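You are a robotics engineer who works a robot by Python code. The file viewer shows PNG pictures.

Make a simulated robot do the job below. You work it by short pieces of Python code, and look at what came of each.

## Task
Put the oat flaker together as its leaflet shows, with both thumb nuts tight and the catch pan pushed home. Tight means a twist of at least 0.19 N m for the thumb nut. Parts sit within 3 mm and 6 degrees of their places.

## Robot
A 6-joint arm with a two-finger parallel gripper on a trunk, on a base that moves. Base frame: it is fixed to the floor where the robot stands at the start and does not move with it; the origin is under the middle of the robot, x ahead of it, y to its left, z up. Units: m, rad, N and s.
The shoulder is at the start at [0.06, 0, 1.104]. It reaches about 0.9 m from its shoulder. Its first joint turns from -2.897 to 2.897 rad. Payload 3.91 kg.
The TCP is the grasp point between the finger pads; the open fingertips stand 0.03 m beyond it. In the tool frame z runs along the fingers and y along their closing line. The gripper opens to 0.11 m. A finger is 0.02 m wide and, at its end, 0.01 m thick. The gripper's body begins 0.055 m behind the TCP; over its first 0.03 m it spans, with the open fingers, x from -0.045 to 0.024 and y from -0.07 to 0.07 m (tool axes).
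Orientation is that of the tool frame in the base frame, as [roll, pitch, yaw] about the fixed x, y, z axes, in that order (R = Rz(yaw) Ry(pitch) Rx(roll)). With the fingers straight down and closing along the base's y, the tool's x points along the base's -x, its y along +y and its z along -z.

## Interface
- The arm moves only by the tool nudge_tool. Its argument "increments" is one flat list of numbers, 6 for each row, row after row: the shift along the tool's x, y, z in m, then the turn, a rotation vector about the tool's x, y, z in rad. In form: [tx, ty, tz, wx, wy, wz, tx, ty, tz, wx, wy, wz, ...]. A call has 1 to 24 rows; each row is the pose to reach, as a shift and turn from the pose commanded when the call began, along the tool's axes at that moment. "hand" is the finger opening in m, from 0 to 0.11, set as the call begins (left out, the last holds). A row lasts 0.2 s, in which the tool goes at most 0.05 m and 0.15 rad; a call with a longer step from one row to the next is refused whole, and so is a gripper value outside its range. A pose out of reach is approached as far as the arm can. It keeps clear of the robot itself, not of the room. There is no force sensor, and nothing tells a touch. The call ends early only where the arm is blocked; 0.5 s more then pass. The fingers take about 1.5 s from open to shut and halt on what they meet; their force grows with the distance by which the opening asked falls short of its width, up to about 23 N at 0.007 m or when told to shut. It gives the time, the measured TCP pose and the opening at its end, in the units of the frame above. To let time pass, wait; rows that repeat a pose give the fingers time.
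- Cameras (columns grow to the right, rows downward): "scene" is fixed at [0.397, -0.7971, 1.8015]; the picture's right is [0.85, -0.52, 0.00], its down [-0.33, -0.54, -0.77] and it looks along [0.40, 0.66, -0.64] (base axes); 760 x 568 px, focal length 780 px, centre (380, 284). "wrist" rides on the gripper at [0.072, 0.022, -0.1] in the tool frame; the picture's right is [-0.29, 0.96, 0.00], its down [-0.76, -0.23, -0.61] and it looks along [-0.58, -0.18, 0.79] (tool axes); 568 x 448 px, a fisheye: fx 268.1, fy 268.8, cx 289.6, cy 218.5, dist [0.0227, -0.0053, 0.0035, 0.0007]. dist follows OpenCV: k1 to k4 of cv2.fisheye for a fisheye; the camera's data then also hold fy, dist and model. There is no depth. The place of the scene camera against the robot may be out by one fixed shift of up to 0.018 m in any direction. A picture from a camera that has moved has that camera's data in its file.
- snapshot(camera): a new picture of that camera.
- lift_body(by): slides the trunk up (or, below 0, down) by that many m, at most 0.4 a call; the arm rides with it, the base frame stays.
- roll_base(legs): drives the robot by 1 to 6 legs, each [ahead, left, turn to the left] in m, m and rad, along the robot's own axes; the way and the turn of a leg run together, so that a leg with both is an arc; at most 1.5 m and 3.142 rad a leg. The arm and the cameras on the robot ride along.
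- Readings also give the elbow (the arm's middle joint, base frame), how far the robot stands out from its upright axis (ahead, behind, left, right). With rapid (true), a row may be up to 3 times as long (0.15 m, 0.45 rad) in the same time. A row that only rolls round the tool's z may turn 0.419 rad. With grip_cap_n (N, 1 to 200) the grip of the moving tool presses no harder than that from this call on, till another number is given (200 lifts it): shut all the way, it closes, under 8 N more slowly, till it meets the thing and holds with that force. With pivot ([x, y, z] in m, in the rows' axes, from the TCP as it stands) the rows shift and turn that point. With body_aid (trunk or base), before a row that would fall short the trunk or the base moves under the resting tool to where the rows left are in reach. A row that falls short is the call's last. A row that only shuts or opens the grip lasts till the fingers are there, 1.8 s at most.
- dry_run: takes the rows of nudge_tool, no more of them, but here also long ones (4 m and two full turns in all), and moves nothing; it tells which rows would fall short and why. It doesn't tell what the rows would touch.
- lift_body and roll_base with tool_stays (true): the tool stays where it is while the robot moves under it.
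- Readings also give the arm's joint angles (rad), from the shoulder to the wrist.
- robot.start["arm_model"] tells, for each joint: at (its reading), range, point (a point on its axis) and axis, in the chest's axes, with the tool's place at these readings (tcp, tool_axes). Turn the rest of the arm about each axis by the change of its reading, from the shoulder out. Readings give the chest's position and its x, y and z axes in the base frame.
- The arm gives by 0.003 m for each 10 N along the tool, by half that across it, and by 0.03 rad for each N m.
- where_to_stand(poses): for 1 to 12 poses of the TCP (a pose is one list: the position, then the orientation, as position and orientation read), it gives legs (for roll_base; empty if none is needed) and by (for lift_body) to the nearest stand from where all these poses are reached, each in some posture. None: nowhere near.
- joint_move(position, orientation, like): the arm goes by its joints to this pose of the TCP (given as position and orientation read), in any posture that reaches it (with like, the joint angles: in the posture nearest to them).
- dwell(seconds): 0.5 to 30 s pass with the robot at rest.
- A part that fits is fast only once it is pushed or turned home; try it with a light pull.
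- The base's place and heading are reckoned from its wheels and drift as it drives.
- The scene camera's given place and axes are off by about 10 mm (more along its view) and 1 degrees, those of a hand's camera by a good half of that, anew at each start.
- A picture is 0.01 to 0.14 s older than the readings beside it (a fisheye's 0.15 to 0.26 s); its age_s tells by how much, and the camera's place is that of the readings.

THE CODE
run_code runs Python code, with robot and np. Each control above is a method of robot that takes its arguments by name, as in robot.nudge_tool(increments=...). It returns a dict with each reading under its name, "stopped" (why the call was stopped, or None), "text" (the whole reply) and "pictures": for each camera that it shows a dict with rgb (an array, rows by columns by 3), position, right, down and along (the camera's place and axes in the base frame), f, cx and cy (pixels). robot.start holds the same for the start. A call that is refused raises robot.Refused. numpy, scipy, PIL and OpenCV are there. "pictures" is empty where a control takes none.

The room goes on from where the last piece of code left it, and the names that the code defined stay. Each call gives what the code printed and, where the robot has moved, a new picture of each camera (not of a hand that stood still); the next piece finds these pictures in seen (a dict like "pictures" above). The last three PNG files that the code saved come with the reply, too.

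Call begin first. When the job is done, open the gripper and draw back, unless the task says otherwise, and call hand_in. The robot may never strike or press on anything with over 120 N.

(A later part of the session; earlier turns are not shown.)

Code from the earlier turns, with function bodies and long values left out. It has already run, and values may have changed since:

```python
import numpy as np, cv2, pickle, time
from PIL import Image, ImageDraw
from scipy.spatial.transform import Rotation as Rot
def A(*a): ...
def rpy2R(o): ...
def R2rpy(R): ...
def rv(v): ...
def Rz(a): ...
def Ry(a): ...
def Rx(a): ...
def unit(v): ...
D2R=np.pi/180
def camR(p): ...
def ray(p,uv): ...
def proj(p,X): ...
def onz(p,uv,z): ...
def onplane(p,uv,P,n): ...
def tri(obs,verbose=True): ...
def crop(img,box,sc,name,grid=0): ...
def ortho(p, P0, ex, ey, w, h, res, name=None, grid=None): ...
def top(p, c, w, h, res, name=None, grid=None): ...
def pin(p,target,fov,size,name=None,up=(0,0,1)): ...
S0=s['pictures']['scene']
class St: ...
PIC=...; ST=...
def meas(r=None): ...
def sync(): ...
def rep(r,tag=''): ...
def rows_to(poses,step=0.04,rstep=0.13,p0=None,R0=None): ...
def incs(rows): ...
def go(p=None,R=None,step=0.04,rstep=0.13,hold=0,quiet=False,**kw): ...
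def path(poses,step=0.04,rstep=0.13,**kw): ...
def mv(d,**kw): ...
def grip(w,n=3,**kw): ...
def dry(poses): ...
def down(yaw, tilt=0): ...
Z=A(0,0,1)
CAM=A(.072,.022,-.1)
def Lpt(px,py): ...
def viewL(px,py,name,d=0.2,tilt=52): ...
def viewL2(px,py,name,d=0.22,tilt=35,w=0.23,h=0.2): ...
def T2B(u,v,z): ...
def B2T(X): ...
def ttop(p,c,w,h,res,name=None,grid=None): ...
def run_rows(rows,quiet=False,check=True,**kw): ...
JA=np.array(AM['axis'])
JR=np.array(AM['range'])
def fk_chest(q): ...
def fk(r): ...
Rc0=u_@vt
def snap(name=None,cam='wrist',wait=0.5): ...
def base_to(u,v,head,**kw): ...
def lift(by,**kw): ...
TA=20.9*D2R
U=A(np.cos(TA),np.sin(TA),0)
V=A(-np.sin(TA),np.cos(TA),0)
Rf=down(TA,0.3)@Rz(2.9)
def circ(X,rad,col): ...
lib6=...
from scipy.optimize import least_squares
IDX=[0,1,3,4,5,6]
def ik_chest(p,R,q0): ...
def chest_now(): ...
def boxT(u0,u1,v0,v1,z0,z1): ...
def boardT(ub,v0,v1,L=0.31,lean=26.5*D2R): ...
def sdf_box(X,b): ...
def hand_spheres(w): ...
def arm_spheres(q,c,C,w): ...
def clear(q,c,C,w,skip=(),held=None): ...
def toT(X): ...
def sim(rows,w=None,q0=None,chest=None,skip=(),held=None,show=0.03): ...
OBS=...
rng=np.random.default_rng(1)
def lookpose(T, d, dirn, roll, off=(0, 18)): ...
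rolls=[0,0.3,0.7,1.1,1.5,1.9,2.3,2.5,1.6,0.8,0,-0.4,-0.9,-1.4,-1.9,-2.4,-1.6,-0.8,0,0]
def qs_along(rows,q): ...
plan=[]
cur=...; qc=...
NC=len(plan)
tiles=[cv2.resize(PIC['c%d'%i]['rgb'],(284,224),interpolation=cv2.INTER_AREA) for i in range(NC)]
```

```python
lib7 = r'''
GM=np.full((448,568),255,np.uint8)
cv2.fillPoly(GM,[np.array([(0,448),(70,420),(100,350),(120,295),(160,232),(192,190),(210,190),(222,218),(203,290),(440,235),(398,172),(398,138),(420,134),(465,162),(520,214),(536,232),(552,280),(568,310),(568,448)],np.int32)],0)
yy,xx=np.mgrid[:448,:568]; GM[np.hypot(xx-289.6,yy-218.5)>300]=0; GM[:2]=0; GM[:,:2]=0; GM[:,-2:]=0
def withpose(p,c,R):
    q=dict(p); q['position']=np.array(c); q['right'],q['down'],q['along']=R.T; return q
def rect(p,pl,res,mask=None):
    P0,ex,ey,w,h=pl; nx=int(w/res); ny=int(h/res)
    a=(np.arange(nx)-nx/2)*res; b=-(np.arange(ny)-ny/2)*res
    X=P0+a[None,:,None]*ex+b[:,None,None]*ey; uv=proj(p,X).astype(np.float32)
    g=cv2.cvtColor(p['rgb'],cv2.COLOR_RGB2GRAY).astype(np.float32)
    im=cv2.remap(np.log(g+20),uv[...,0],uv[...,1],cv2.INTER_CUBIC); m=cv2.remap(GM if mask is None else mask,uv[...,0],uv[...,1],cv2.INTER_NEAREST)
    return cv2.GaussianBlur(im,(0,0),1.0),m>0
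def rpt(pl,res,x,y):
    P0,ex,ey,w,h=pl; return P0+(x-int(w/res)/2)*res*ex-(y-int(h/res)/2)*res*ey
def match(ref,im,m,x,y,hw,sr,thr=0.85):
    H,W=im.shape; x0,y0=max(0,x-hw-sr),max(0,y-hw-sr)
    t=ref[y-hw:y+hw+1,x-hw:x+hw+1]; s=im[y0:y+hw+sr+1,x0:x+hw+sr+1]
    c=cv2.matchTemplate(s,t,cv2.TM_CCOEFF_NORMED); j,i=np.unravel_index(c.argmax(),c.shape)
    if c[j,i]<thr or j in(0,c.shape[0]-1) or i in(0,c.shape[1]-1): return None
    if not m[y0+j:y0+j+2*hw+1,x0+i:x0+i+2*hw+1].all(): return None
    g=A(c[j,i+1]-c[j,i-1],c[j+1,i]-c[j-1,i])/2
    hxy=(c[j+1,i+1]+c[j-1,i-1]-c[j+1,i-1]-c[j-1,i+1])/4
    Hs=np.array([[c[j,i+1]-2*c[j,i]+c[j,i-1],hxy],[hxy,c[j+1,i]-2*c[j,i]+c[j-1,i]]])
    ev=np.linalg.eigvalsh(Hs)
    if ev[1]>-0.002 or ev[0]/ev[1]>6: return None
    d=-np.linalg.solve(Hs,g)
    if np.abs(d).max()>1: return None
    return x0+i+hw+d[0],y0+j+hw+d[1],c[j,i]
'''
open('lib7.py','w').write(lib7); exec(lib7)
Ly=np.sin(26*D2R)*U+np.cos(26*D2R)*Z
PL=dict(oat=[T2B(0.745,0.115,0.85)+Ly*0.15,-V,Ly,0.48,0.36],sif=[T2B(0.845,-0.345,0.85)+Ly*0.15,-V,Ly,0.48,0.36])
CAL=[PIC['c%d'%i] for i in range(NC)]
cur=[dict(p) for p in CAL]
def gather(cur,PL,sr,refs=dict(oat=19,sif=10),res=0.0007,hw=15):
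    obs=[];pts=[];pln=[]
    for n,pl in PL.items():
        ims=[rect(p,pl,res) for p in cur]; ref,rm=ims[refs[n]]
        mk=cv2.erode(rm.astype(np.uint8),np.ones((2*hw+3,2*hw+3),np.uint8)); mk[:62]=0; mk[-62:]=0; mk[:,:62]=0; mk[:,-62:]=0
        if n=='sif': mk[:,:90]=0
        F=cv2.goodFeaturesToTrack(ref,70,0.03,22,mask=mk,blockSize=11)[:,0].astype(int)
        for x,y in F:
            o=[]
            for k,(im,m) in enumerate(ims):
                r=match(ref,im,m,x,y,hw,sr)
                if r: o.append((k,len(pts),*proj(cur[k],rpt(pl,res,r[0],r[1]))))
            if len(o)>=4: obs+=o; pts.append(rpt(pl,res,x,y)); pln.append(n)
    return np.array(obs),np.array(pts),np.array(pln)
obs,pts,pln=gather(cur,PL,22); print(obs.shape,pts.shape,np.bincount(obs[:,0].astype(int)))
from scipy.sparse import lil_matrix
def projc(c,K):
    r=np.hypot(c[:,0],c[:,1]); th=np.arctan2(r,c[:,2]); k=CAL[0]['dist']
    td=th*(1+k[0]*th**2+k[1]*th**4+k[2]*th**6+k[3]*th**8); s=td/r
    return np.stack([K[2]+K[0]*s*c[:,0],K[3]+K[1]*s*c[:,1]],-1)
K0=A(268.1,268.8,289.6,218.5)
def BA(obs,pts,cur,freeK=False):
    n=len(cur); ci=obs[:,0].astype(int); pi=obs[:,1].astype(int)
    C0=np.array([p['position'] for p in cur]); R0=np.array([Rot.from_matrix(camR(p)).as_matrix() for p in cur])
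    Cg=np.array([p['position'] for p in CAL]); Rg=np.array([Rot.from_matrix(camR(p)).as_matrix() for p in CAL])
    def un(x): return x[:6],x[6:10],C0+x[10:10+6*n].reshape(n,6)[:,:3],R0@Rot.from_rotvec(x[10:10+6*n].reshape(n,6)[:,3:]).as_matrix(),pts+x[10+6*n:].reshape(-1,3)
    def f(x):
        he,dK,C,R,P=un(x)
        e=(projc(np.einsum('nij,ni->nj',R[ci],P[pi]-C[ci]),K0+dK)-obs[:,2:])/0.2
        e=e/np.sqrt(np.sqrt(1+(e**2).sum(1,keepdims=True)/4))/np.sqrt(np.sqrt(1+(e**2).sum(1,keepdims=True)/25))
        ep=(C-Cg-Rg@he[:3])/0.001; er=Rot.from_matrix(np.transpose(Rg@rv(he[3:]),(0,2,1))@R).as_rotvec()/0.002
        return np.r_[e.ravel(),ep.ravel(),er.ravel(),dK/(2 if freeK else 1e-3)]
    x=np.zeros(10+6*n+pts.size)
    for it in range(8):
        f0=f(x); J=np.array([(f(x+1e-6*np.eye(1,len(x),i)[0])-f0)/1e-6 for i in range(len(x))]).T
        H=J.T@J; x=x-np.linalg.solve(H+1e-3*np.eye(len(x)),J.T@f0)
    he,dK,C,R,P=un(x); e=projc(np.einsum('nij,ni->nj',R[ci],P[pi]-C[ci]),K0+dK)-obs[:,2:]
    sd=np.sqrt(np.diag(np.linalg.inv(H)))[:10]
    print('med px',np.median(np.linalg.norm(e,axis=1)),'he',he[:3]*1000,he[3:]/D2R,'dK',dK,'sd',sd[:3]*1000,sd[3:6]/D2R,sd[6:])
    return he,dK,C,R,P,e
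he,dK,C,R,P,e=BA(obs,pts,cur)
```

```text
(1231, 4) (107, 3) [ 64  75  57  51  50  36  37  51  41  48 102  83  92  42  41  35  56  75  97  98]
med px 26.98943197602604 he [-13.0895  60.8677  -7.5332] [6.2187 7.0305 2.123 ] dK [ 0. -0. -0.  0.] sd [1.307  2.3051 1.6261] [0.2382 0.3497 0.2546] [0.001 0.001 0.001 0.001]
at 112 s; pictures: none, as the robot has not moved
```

```python
def BA(obs,pts,cur,freeK=False):
    n=len(cur); ci=obs[:,0].astype(int); pi=obs[:,1].astype(int)
    C0=np.array([p['position'] for p in cur]); R0=np.array([Rot.from_matrix(camR(p)).as_matrix() for p in cur])
    Cg=np.array([p['position'] for p in CAL]); Rg=np.array([Rot.from_matrix(camR(p)).as_matrix() for p in CAL])
    def un(x): return x[:6],x[6:10],C0+x[10:10+6*n].reshape(n,6)[:,:3],R0@Rot.from_rotvec(x[10:10+6*n].reshape(n,6)[:,3:]).as_matrix(),pts+x[10+6*n:].reshape(-1,3)
    def re(x):
        he,dK,C,R,P=un(x); return projc(np.einsum('nij,ni->nj',R[ci],P[pi]-C[ci]),K0+dK)-obs[:,2:]
    def f(x,w):
        he,dK,C,R,P=un(x)
        e=re(x)*w/0.2
        ep=(C-Cg-Rg@he[:3])/0.001; er=Rot.from_matrix(np.transpose(Rg@rv(he[3:]),(0,2,1))@R).as_rotvec()/0.002
        return np.r_[e.ravel(),ep.ravel(),er.ravel(),dK/(2 if freeK else 1e-3),(P-pts).ravel()/0.02]
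    x=np.zeros(10+6*n+pts.size)
    for sc in (10,5,2,1,0.5,0.4,0.4):
        w=1/np.sqrt(1+(re(x)**2).sum(1,keepdims=True)/sc**2)
        f0=f(x,w); J=np.array([(f(x+1e-6*np.eye(1,len(x),i)[0],w)-f0)/1e-6 for i in range(len(x))]).T
        H=J.T@J; x=x-np.linalg.solve(H,J.T@f0)
    he,dK,C,R,P=un(x); e=re(x)
    sd=np.sqrt(np.diag(np.linalg.inv(H)))[:10]
    print('med px',np.median(np.linalg.norm(e,axis=1)),'he',he[:3]*1000,he[3:]/D2R,'dK',dK,'sd',sd[:3]*1000,sd[3:6]/D2R,sd[6:])
    return he,dK,C,R,P,e
def fitplanes(P,pln):
    for n in PL:
        Q=P[pln==n]; k=np.ones(len(Q),bool)
        for it in range(3):
            c=Q[k].mean(0); nn=np.linalg.svd(Q[k]-c)[2][2]; d=(Q-c)@nn; k=np.abs(d)<max(0.0005,2.5*d[k].std())
        nn*=np.sign(nn[2]); ex=unit(np.cross(Z,nn)); ey=np.cross(nn,ex)
        PL[n][0]=PL[n][0]-((PL[n][0]-c)@nn)*nn; PL[n][1]=ex; PL[n][2]=ey
        print(n,'rms mm',d[k].std()*1000,k.sum(),'yaw',np.arctan2(-nn[1],-nn[0])/D2R,'lean',np.arcsin(nn[2])/D2R,B2T(PL[n][0]))
he,dK,C,R,P,e=BA(obs,pts,cur)
for it in range(2):
    cur=[withpose(p,C[i],R[i]) for i,p in enumerate(CAL)]; fitplanes(P,pln)
    obs,pts,pln=gather(cur,PL,6); print(len(obs))
    he,dK,C,R,P,e=BA(obs,pts,cur)
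_=BA(obs,pts,cur,True)
```

```text
med px 0.06872776443797264 he [-7.0304  2.0957  4.3698] [ 0.6518 -0.0331 -0.0556] dK [ 0.0001 -0.0001 -0.      0.    ] sd [0.2573 0.4524 0.9692] [0.0307 0.0455 0.0762] [0.001 0.001 0.001 0.001]
oat rms mm 0.17076705966975023 69 yaw 20.109664911924327 lean 30.044644320550173 [0.8153 0.1149 0.9822]
sif rms mm 0.21941528839773888 36 yaw 19.925954615214213 lean 30.086315525423316 [ 0.9128 -0.345   0.9836]
1300
med px 0.05932393079855666 he [-7.0078  1.9451  4.5401] [ 0.6452 -0.0385 -0.052 ] dK [ 0.0001 -0.0001 -0.     -0.    ] sd [0.2552 0.4499 0.9676] [0.0298 0.0444 0.0755] [0.001 0.001 0.001 0.001]
oat rms mm 0.11699978232306388 68 yaw 20.139646500127117 lean 30.03126759333703 [0.8156 0.1149 0.982 ]
sif rms mm 0.13116163080099644 36 yaw 20.0114851825012 lean 30.083768017077468 [ 0.9135 -0.345   0.9832]
1294
med px 0.05953443215345123 he [-7.0033  1.9434  4.519 ] [ 0.6455 -0.0402 -0.0498] dK [ 0.0001 -0.0001 -0.     -0.    ] sd [0.2552 0.4502 0.9686] [0.0298 0.0444 0.0755] [0.001 0.001 0.001 0.001]
med px 0.055981595146939546 he [-6.9504  1.8073  4.7969] [ 0.729  -0.0974 -0.0537] dK [-0.2094 -0.4225 -0.2135 -0.565 ] sd [0.256  0.4555 0.982 ] [0.0552 0.0629 0.0761] [0.2499 0.2738 0.2148 0.3002]
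at 112 s; pictures: none, as the robot has not moved
```

```python
def fitsrc(getter,name):
    Ps=np.array([getter(p)[0] for p in CAL]); Rs=np.array([getter(p)[1] for p in CAL])
    def res(x):
        G=rv(x[6:9]); c0=C.mean(0)
        Cw=(C-c0)@G.T*(1+x[12])+c0+x[9:12]; Rw=G@R
        ep=Cw-Ps-Rs@x[:3]; er=Rot.from_matrix(Rw@np.transpose(Rs@rv(x[3:6])@Rc0,(0,2,1))).as_rotvec()
        return ep,er
    def f(x):
        ep,er=res(x); return np.r_[ep.ravel()/0.001,er.ravel()/0.002]
    s=least_squares(f,np.r_[CAM,np.zeros(10)]); ep,er=res(s.x)
    print(name,'cam in tool',s.x[:3]*1000,s.x[3:6]/D2R,'rms mm',ep.std(0)*1000,'deg',er.std(0)/D2R,'G',s.x[6:9]/D2R,s.x[9:12]*1000,s.x[12])
    return s.x,ep,er
def camtool(p):
    Rt=Rot.from_matrix(camR(p)).as_matrix()@Rc0.T; return p['position']-Rt@CAM,Rt
a=fitsrc(camtool,'camera')
b=fitsrc(lambda p:(p['tcp'],p['R']),'tcp')
c=fitsrc(lambda p:(p['fk'],Rot.from_matrix(p['fkR']).as_matrix()),'fk')
d=fitsrc(lambda p:(p['cp'],p['cR']),'cmd')
print(np.round(np.c_[a[1],b[1],c[1],d[1]]*1000,1))
print(np.round([np.r_[p['chest']*1000,Rot.from_matrix(p['chestR']).as_rotvec()/D2R] for p in CAL],2))
```

```text
camera cam in tool [ 69.9313  14.048  -97.6179] [-0.1281  0.6357 -0.0138] rms mm [0.5213 0.4708 0.5663] deg [0.049  0.0613 0.0556] G [ 0.0001  0.0001 -0.0002] [-0.0022 -0.0012  0.0032] 9.78249169585655e-05
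tcp cam in tool [ 69.4904  13.5955 -98.2408] [-0.2664  0.7173 -0.0585] rms mm [0.6022 0.5729 0.5284] deg [0.0531 0.0684 0.0737] G [-0.0074 -0.0145  0.0026] [0.3144 0.4714 1.2109] 0.005678242401472972
fk cam in tool [ 69.2594  13.8075 -97.006 ] [-0.2635  0.7266 -0.033 ] rms mm [0.4892 0.3491 0.6228] deg [0.0595 0.0816 0.0634] G [ 0.0239 -0.0274 -0.0039] [ 0.8884  0.6436 -0.2811] 0.0016294576294770113
cmd cam in tool [ 68.8079  13.5447 -97.2448] [-0.2085  0.6962 -0.1289] rms mm [0.6821 0.8953 0.6287] deg [0.1171 0.1389 0.1388] G [0.0264 0.0189 0.0451] [ 2.1303 -0.4296  0.5074] -0.0035575815597505196
[[ 0.7  0.  -0.8 -0.6  0.4  0.1 -0.6 -0.4 -0.4 -0.1 -1.4 -0.6]
 [-0.5 -0.3  0.2  0.6  0.3  1.2 -0.8  0.2 -0.5 -0.4 -0.4 -0.7]
 [-0.4 -0.7  0.1 -0.4  0.7 -0.6  0.1 -0.6  0.2  0.1 -0.2 -0.3]
 [ 0.3  0.2 -0.3 -0.  -0.6 -0.3 -0.1 -0.4  1.  -0.2 -0.7  0.4]
 [ 0.2 -0.6  0.6 -0.8 -0.5 -0.2 -0.1 -0.3  0.3 -0.8 -0.5 -0.3]
 [-0.2  0.  -0.9 -0.3 -0.3  0.1 -0.2 -0.4  0.1 -0.8  0.7  0.9]
 [-0.5  0.5 -0.8  0.7  0.1 -0.5  0.5  0.2 -0.2  0.5 -0.8 -0.9]
 [ 0.1  0.6  0.1  1.   0.5 -0.4  0.4  0.2  0.2  1.9 -0.9 -0.7]
 [-0.4  0.5 -0.5 -0.6 -0.3  0.7 -0.5  0.5  0.2 -0.2  2.2 -0.7]
 [ 0.6  0.1 -0.2 -0.4 -0.3  0.1  0.4 -0.5  0.6  0.4 -0.5  0.8]
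 [ 0.7  0.4  0.4  1.1 -0.5  0.7  0.6 -0.6  0.8 -0.1 -0.5  0.7]
 [-0.5  0.9  0.3  0.7 -0.2 -0.6  0.3 -0.1  0.8  0.6  1.1  0.7]
 [-0.3 -0.6  1.3  0.3 -0.4  0.4  0.5  0.   0.9  1.   1.7 -1. ]
 [-0.2 -0.1 -0.4 -0.3  0.8  0.6  0.2  0.2 -0.8  0.4  0.6  0.1]
 [-0.4 -0.2  0.5 -0.1 -1.5 -0.7 -0.1  0.2 -1.   0.1 -0.   0.5]
 [ 0.1 -0.4  0.7  0.6  1.  -0.3  1.1  0.1 -1.1  0.4  0.6 -0.5]
 [-0.9 -1.   0.5 -0.7 -0.  -0.8 -0.5  0.3  0.  -0.9 -0.6  0.6]
 [ 1.2  0.2 -0.7  0.4  0.2 -0.3 -0.1  0.4 -0.2 -0.8 -0.7 -0.2]
 [-0.2 -0.   0.2 -0.4  0.1  0.3 -0.5  0.4 -0.1 -0.5  0.1  0.5]
 [ 0.5  0.3 -0.2 -0.5  0.5  0.3 -0.7  0.4 -0.8 -0.7  0.3  0.4]]
[[ 204.4   -46.9  1141.4    -0.06    0.04   20.71]
 [ 204.4   -47.2  1141.4    -0.05    0.03   20.71]
 [ 203.8   -46.7  1140.3    -0.05    0.05   20.71]
 [ 203.6   -46.8  1140.3    -0.05    0.04   20.71]
 [ 203.5   -46.9  1140.3    -0.05    0.03   20.71]
 [ 203.5   -47.   1140.3    -0.04    0.03   20.71]
 [ 203.3   -46.7  1140.3    -0.05    0.03   20.71]
 [ 203.3   -46.9  1140.3    -0.05    0.02   20.71]
 [ 203.6   -46.9  1140.3    -0.04    0.04   20.71]
 [ 203.3   -46.7  1140.3    -0.06    0.03   20.71]
 [ 203.6   -46.9  1140.3    -0.04    0.04   20.71]
 [ 203.4   -46.6  1140.3    -0.06    0.03   20.71]
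 [ 203.8   -46.3  1140.3    -0.07    0.05   20.71]
 [ 203.5   -46.4  1141.8    -0.08    0.03   20.71]
 [ 203.7   -46.7  1141.8    -0.07    0.03   20.71]
 [ 203.7   -46.7  1141.8    -0.07    0.03   20.71]
 [ 204.1   -47.4  1141.2    -0.05    0.02   20.71]
 [ 203.9   -47.2  1141.2    -0.06    0.02   20.71]
 [ 204.5   -47.6  1141.2    -0.04    0.04   20.71]
 [ 204.3   -47.6  1141.2    -0.04    0.03   20.71]]
at 112 s; pictures: none, as the robot has not moved
```

```python
HE=dict(cam=(a[0][:3],rv(a[0][3:6])@Rc0),tcp=(b[0][:3],rv(b[0][3:6])@Rc0),fk=(c[0][:3],rv(c[0][3:6])@Rc0))
CAMT=A(0.0694,0.0138,-0.0976); CAMR=HE['tcp'][1]
G0=Rz(-20.1*D2R)
# landmark maps of two leaflets, in the working frame
LM={}
for n,k in dict(oat=19,sif=10).items():
    pl=PL[n]; pk=withpose(CAL[k],C[k],R[k]); ref,rm=rect(pk,pl,0.0007)
    mk=cv2.erode(rm.astype(np.uint8),np.ones((33,33),np.uint8)); mk[:62]=0; mk[-62:]=0; mk[:,:90 if n=='sif' else 62]=0; mk[:,-62:]=0
    F=cv2.goodFeaturesToTrack(ref,70,0.03,22,mask=mk,blockSize=11)[:,0].astype(int)
    LM[n]=dict(pl=[G0@pl[0],G0@pl[1],G0@pl[2],pl[3],pl[4]],ref=ref,F=F); print(n,LM[n]['pl'])
lib8 = r'''
U=A(1,0,0); V=A(0,1,0); Z=A(0,0,1); TA=0
def toT(X): return np.array(X)
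def W(p,R=None):
    return ST.G@np.array(p)+ST.g if R is None else (ST.G@np.array(p)+ST.g,ST.G@R)
def avgR(Rs): return Rot.from_matrix(np.array(Rs)).mean().as_matrix()
def meas(r=None):
    r=r or ST.last
    p1,R1=np.array(r['position']),rpy2R(r['orientation']); p2,R2=fk(r); R2=Rot.from_matrix(R2).as_matrix()
    p2=p2+R2@(HE['fk'][0]-CAMT); R2=R2@HE['fk'][1]@CAMR.T
    return W((p1+p2)/2,avgR([R1,R2]))
def chest_now():
    return W(ST.last['chest position'],Rot.from_matrix(np.array(ST.last['chest axes']).T).as_matrix())
def snap(name=None,wait=0.6):
    if wait: ST.last=robot.dwell(seconds=wait)
    r=robot.snapshot(camera='wrist'); p=dict(r['pictures']['wrist'])
    t,Rt=meas(); c1=t+Rt@CAMT; R1=Rt@CAMR
    Rk=Rot.from_matrix(camR(p)).as_matrix()@Rc0.T; tk=p['position']-Rk@CAM
    c2,R2=W(tk+Rk@HE['cam'][0],Rk@HE['cam'][1])
    p=setcam(p,(2*c1+c2)/3,avgR([R1,R1,R2]))
    p['cp'],p['cR']=ST.p.copy(),ST.R.copy(); p['w']=ST.last['gripper_width']; p['q']=np.array(ST.last['joint angles'])
    if name: PIC[name]=p
    return p
def setcam(p,c,R):
    p=withpose(p,c,R); p['R']=R@CAMR.T; p['tcp']=c-p['R']@CAMT; return p
def scene(name=None):
    p=dict(robot.snapshot(camera='scene')['pictures']['scene']); p=withpose(p,*SCN)
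    if name: PIC[name]=p
    return p
def base_now():
    x,y,h=ST.last['robot x, y, heading']; p,R=W([x,y,0],Rz(h)); return A(p[0],p[1],np.arctan2(R[1,0],R[0,0]))
def base_to(u,v,head,**kw):
    x,y,h=base_now(); d=Rz(-h)@A(u-x,v-y,0); dh=(head-h+np.pi)%(2*np.pi)-np.pi
    legs=[]
    if abs(dh)>0.01: legs.append([0,0,float(dh)]); d=Rz(-dh)@d
    if np.linalg.norm(d)>0.002: legs.append([float(d[0]),float(d[1]),0])
    r=robot.roll_base(legs=legs,**kw); ST.last=r; sync()
    print('base',base_now(),'tcp',ST.p,r['stopped'],'t',r['t']); return r
def lm_obs(p,sr):
    X=[];uv=[]
    for n,L in LM.items():
        pl=L['pl']; nn=np.cross(pl[1],pl[2])
        if unit(p['position']-pl[0])@nn<0.3: continue
        im,m=rect(p,pl,0.0007)
        for x,y in L['F']:
            r=match(L['ref'],im,m,x,y,15,sr,0.8)
            if r: X.append(rpt(pl,0.0007,x,y)); uv.append(proj(p,rpt(pl,0.0007,r[0],r[1])))
    return np.array(X),np.array(uv)
def moved(p,x,c0):
    R=Rz(x[2]); return setcam(p,R@(p['position']-c0)+c0+A(x[0],x[1],0),R@camR(p))
def reloc(ps,apply=True):
    c0=ps[0]['position'].copy(); x=np.zeros(3)
    for sr in (40,6):
        O=[lm_obs(moved(p,x,c0),sr) for p in ps]
        def f(x): return np.concatenate([(proj(moved(p,x,c0),X)-uv).ravel() for p,(X,uv) in zip(ps,O) if len(X)])
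        for sc in (5,0.7): x=least_squares(f,x,loss='cauchy',f_scale=sc,x_scale=1e-3).x
    print('reloc mm',x[:2]*1000,'deg',x[2]/D2R,'n',[len(o[0]) for o in O],'med px',np.median(np.abs(f(x))))
    if apply: shiftW(x,c0)
    return x,c0
def shiftW(x,c0):
    R=Rz(x[2]); t=c0+A(x[0],x[1],0)-R@c0
    ST.G=R@ST.G; ST.g=R@ST.g+t; ST.p=R@ST.p+t; ST.R=R@ST.R
def safe(poses,margin=0.012,skip=(),held=None,w=None,step=0.04,rstep=0.13,**kw):
    if isinstance(poses,tuple): poses=[poses]
    rows=rows_to(poses,step,rstep); q,e,cl=sim(rows,w=w if w is not None else kw.get('hand'),skip=skip,held=held)
    if e>1e-3 or cl<margin: raise Exception('unsafe path')
    return run_rows(rows,**kw)
'''
open('lib8.py','w').write(lib8); exec(lib8)
ST.G=G0.copy(); ST.g=np.zeros(3); ST.p=G0@ST.p; ST.R=G0@ST.R
SCN=(G0@S0['position'],G0@Rot.from_matrix(camR(S0)).as_matrix())
p=snap('t0'); reloc([p],False)
safe([(A(0.62,-0.1,1.2),down(0)),(A(0.6,-0.29,1.14),down(0))])
p=snap('f0'); reloc([p],False)
top(p,(0.62,-0.29,1.01),0.3,0.26,0.00025,'a.png',0.02)
```

```text
oat [array([0.814 , 0.1263, 0.982 ]), array([ 0.0007, -1.    ,  0.    ]), array([0.5005, 0.0003, 0.8658]), 0.48, 0.36]
sif [array([ 0.9182, -0.3323,  0.9832]), array([-0.0015, -1.    ,  0.    ]), array([ 0.5013, -0.0008,  0.8653]), 0.48, 0.36]
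reloc mm [-1.27    0.1716] deg -0.003832697619408279 n [104] med px 0.13528852491590726
ik err 0.0000 max dq 0.09 q [ 0.46  0.36  0.    1.57  0.    1.21 -0.45] {}
 t 115.5 p [ 0.599  -0.2903  1.141 ] err mm [-1.  -0.3  1. ] deg [ 0.1  0.1 -0. ] w 0.1097 q [ 0.46  0.36  0.    1.57  0.    1.21 -0.45] 
reloc mm [ 0.1154 -0.3438] deg 0.010020710279673075 n [34] med px 0.12502048259210596
at 116 s; pictures: scene, wrist, a.png
```

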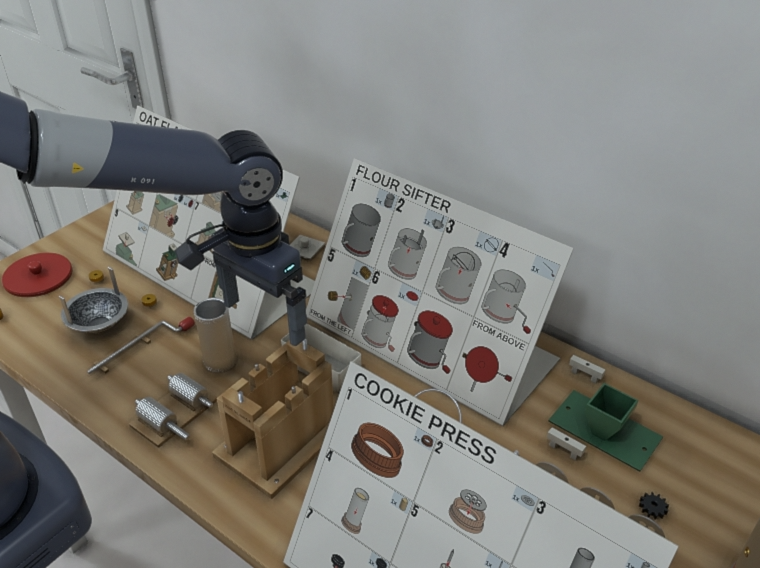

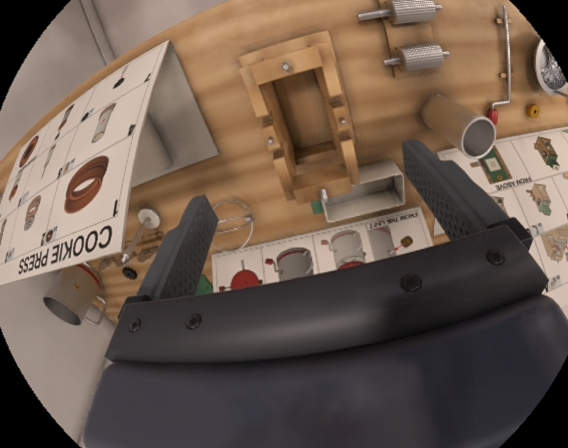

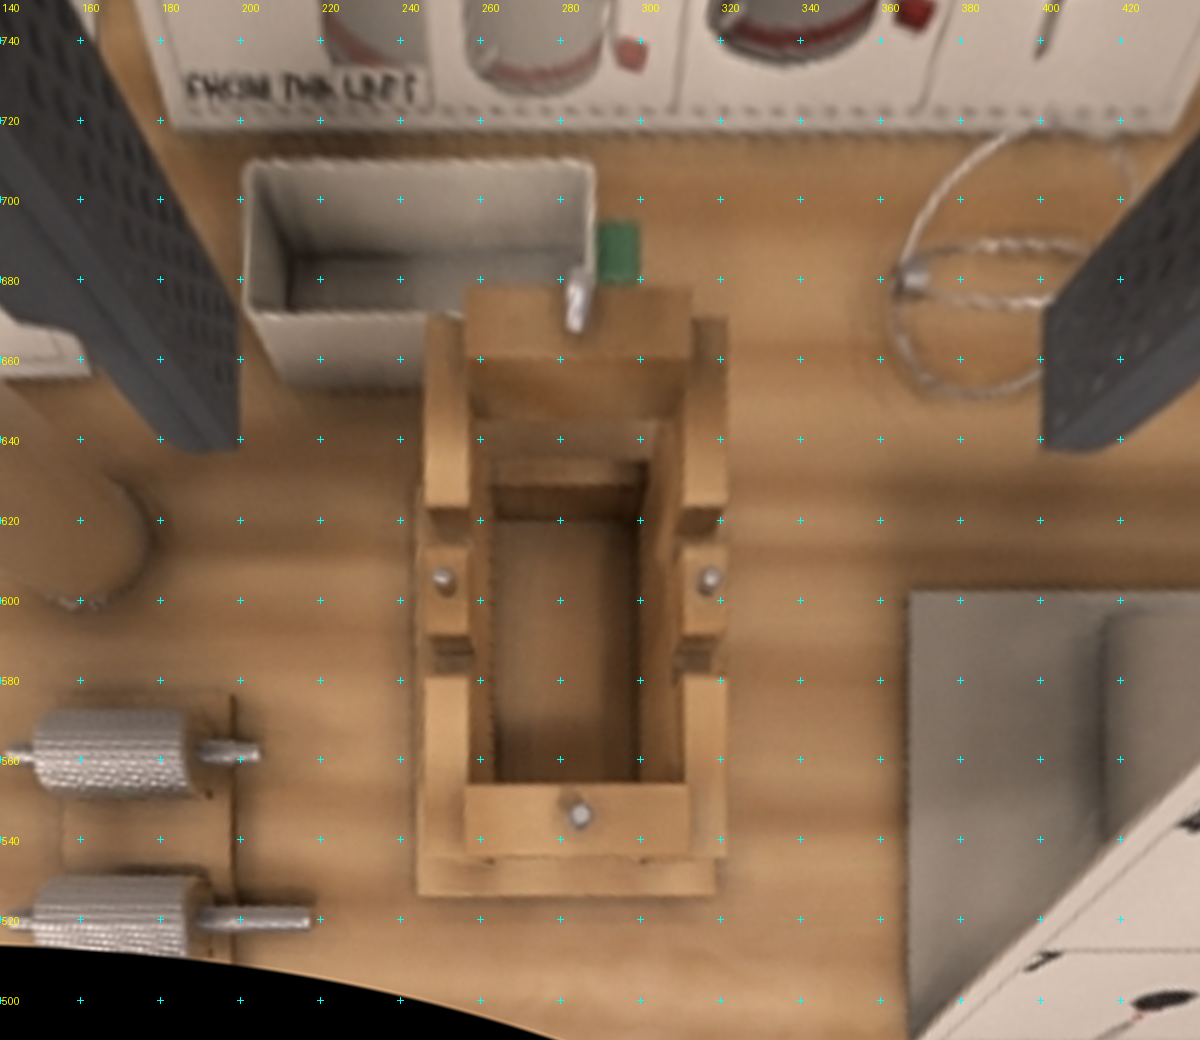

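```python
OBS=dict(table=boxT(0.44,1.08,-1.08,0.48,0.81,0.85),wall=boxT(1.085,1.3,-2,2,0,2.5),rwall=boxT(-2,2,-1.3,-1.09,0,2.5),
 oat=boardT(0.737,-0.088,0.342,lean=30*D2R),sif=boardT(0.841,-0.547,-0.118,lean=30*D2R),cook=boardT(0.455,-0.86,-0.428,lean=30*D2R),
 frame=boxT(0.535,0.68,-0.325,-0.243,0.85,1.035),barrel=boxT(0.645,0.705,-0.10,-0.04,0.85,0.98),sieve=boxT(0.54,0.67,0.10,0.23,0.85,0.94),
 pan=boxT(0.745,0.81,-0.32,-0.16,0.85,0.905),whisk=boxT(0.72,0.8,-0.51,-0.40,0.85,0.945),plunger=boxT(0.685,0.745,-0.655,-0.595,0.85,1.04),
 pusher=boxT(0.685,0.745,-0.82,-0.77,0.85,0.96),rack=boxT(0.75,0.805,-0.85,-0.62,0.85,0.925),mug=boxT(0.74,0.92,-1.04,-0.91,0.85,1.02))
def camat(c,R): return (np.array(c,float)-R@CAMT,R)
safe(camat((0.575,-0.284,1.2),down(0))); snap('f1')
safe([camat((0.6,-0.24,1.22),down(-0.8)),camat((0.605,-0.15,1.16),down(-np.pi/2,0.35))]); snap('f2')
safe([camat((0.6,-0.24,1.23),down(-0.8)),camat((0.56,-0.28,1.23),down(0)),camat((0.605,-0.36,1.215),down(np.pi/2,0.0))]); snap('f3')
safe([camat((0.56,-0.28,1.23),down(0)),camat((0.44,-0.284,1.15),down(0,0.45))]); snap('f4')
for n in ['f1','f2','f3','f4']: reloc([PIC[n]],False)
top(PIC['f1'],(0.61,-0.284,1.01),0.14,0.2,0.0002,'a.png',0.01)
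crop(PIC['f2'],(100,0,500,280),3,'b.png',20); crop(PIC['f3'],(100,0,500,280),3,'c.png',20)
```

```text
ik err 0.0000 max dq 0.08 q [ 0.43  0.52  0.    1.47  0.    1.15 -0.42] {}
 t 117.6 p [ 0.6452 -0.2971  1.1023] err mm [ 0.8  0.7 -0.1] deg [0. 0. 0.] w 0.1097 q [ 0.43  0.52  0.    1.47  0.    1.15 -0.42] 
ik err 0.0000 max dq 0.20 q [ 0.19  0.35  0.    1.8  -0.42  0.97  1.63] {'frame': (26, 'finger', 13)}
 t 121.5 p [ 0.5897 -0.2487  1.0926] err mm [-1.5 -0.   0.5] deg [-0.1  0.   0.2] w 0.1097 q [ 0.19  0.35  0.    1.8  -0.42  0.97  1.63] 
ik err 0.0000 max dq 0.20 q [ 0.44  0.44  0.    1.54  0.    1.16 -2.  ] {}
 t 128.5 p [ 0.6183 -0.2884  1.1174] err mm [-0.5  2.2  0. ] deg [-0.1  0.1  0. ] w 0.1097 q [ 0.44  0.43  0.    1.55 -0.    1.16 -2.  ] 
ik err 0.0000 max dq 0.27 q [ 0.7   0.19  0.    2.04  0.5   0.62 -1.06] {'frame': (27, 'finger', 16)}
 t 132.9 p [ 0.5453 -0.297   1.093 ] err mm [0.4 0.8 0.7] deg [-0.3 -0.  -0.3] w 0.1097 q [ 0.7   0.18  0.    2.04  0.49  0.61 -1.04] 
reloc mm [-1.4928 -0.3044] deg -0.07212623539323207 n [25] med px 0.22355273082561666
reloc mm [-0.5587  0.6267] deg -0.03863911516567458 n [11] med px 0.09644524099342533
reloc mm [-0.3913  0.0838] deg 0.027738075931699926 n [35] med px 0.07527771685785467
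reloc mm [ 0.5915 -0.2052] deg -0.07611835521627044 n [50] med px 0.12810898624863398
at 134 s; pictures: scene, wrist, a.png, b.png, c.png
```

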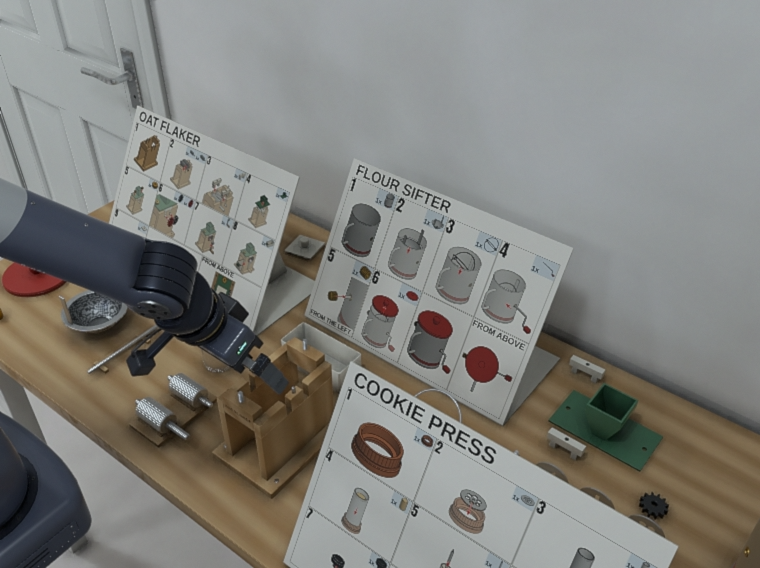

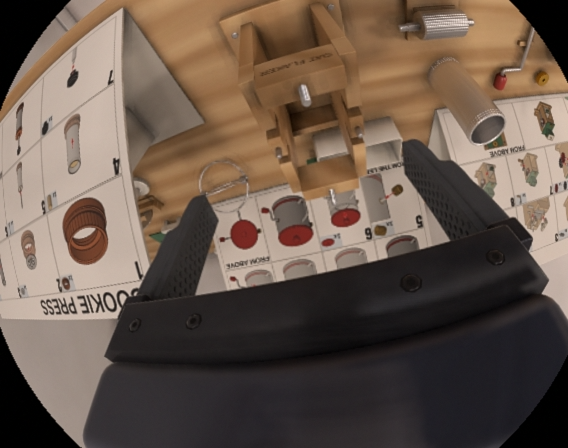

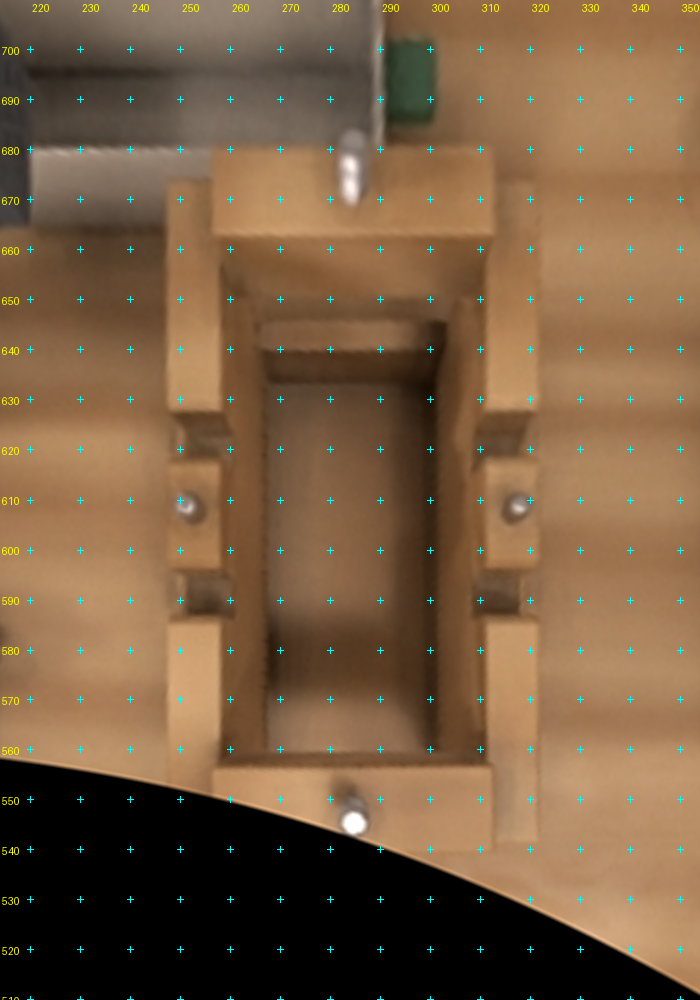

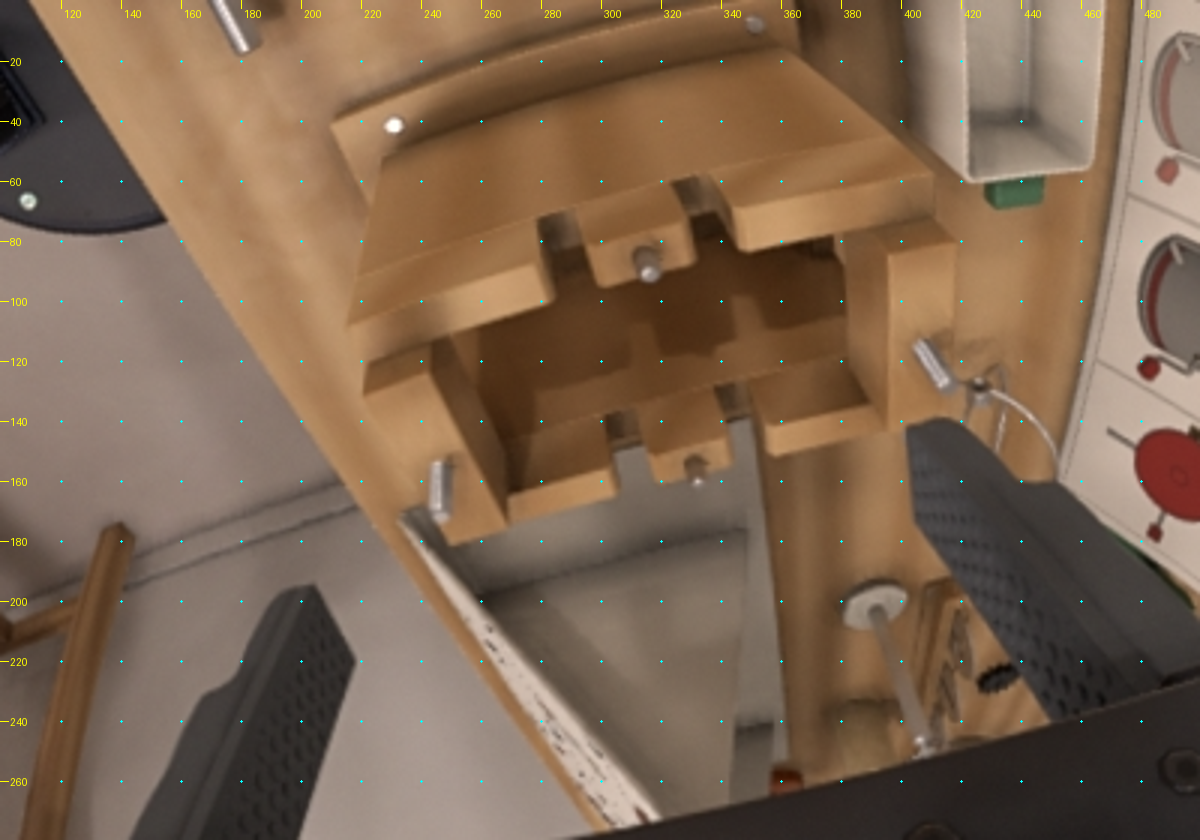

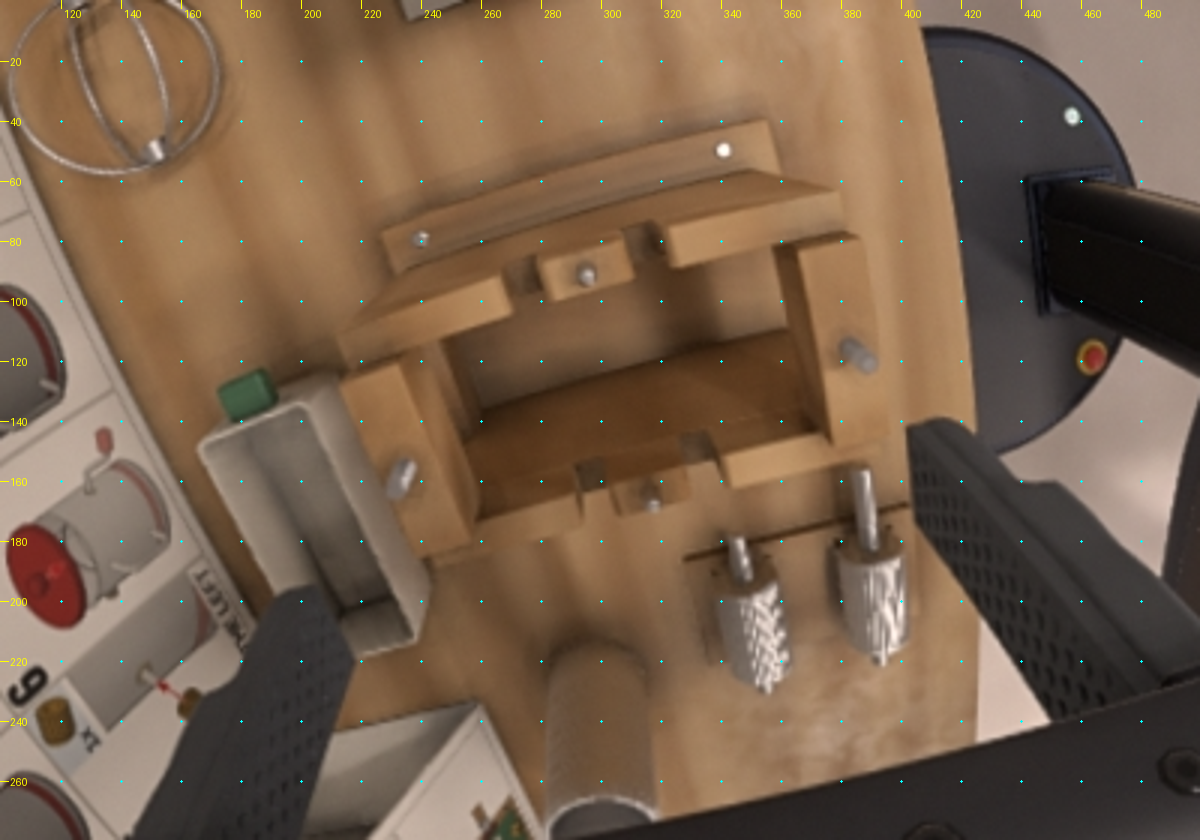

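```python
def cpx(X,Y,x0=100,y0=0,sc=3): return (x0+X/sc-0.5,y0+Y/sc-0.5)
f0,f1,f2,f3,f4=[PIC['f%d'%i] for i in range(5)]
def o1(u,v,z=1.01,p=None): p=p or f1; return (p,proj(p,[u,v,z]))
for n,a2,a3,uv in [('pinL',(650,271),(654,505),(0.6087,-0.2512)),('pinR',(698,480),(587,275),(0.6087,-0.318)),('studF',(440,518),(868,363),(0.5452,-0.2847)),('studR',(948,385),(397,490),(0.6815,-0.2843)),
  ('L f slot outer',(543,262),(732,487),(0.586,-0.2478)),('L f slot inner',(553,300),(722,455),(0.586,-0.258)),('R f slot outer',(616,497),(667,230),(0.586,-0.3215)),
  ('R r slot outer',(773,455),(503,275),(0.628,-0.3215)),('R rear',(888,428),(336,338),(0.674,-0.3217)),('rear beam fl',(887,253),(470,546),(0.663,-0.2565)),('front beam rr',(508,523),(793,243),(0.5565,-0.3125)),
  ('L slot bottom f',(540,218),(715,457),(0.5872,-0.251))]:
    print(n,end=' '); tri([(f2,cpx(*a2)),(f3,cpx(*a3)),o1(*uv)])
crop(f4,(180,0,420,220),5,'a.png',10)
ortho(f2,(0.61,-0.2465,0.94),[-1,0,0],Z,0.24,0.22,0.00025,'b.png',0.01)
```

```text
pinL tri [ 0.6115 -0.2485  0.994 ] [[-0.5, 0.1], [-0.4, 0.1], [-0.0, 0.0]]
pinR tri [ 0.6114 -0.3209  0.9931] [[-0.2, 0.2], [-0.5, 0.0], [0.2, -0.4]]
studF tri [ 0.5462 -0.285   1.0172] [[0.0, -0.2], [0.0, 0.4], [-0.6, 0.0]]
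studR tri [ 0.677  -0.2844  1.0161] [[0.2, 0.1], [-0.8, 0.7], [-0.5, -1.1]]
L f slot outer tri [ 0.5873 -0.2433  0.9851] [[-1.7, 0.5], [-1.3, 0.5], [-0.3, -0.0]]
L f slot inner tri [ 0.5873 -0.2547  0.9846] [[-0.5, 0.1], [-0.5, 0.2], [-0.2, -0.1]]
R f slot outer tri [ 0.5868 -0.3261  0.9864] [[0.4, 0.1], [-0.3, 0.0], [-0.0, -0.7]]
R r slot outer tri [ 0.6349 -0.3264  0.9847] [[-1.3, 0.3], [-1.5, 0.5], [0.1, -0.2]]
R rear tri [ 0.6806 -0.3258  0.9883] [[8.5, 0.8], [4.2, -1.5], [-1.3, -4.4]]
rear beam fl tri [ 0.6677 -0.2546  0.9994] [[0.6, 0.2], [0.1, -0.5], [0.5, -0.3]]
front beam rr tri [ 0.555  -0.3154  0.9951] [[-0.0, -0.3], [0.1, 0.6], [-0.9, 0.2]]
L slot bottom f tri [ 0.5892 -0.2433  0.9608] [[-0.6, 0.1], [-1.4, 1.0], [-1.2, -1.1]]
at 134 s; pictures: a.png, b.png
```

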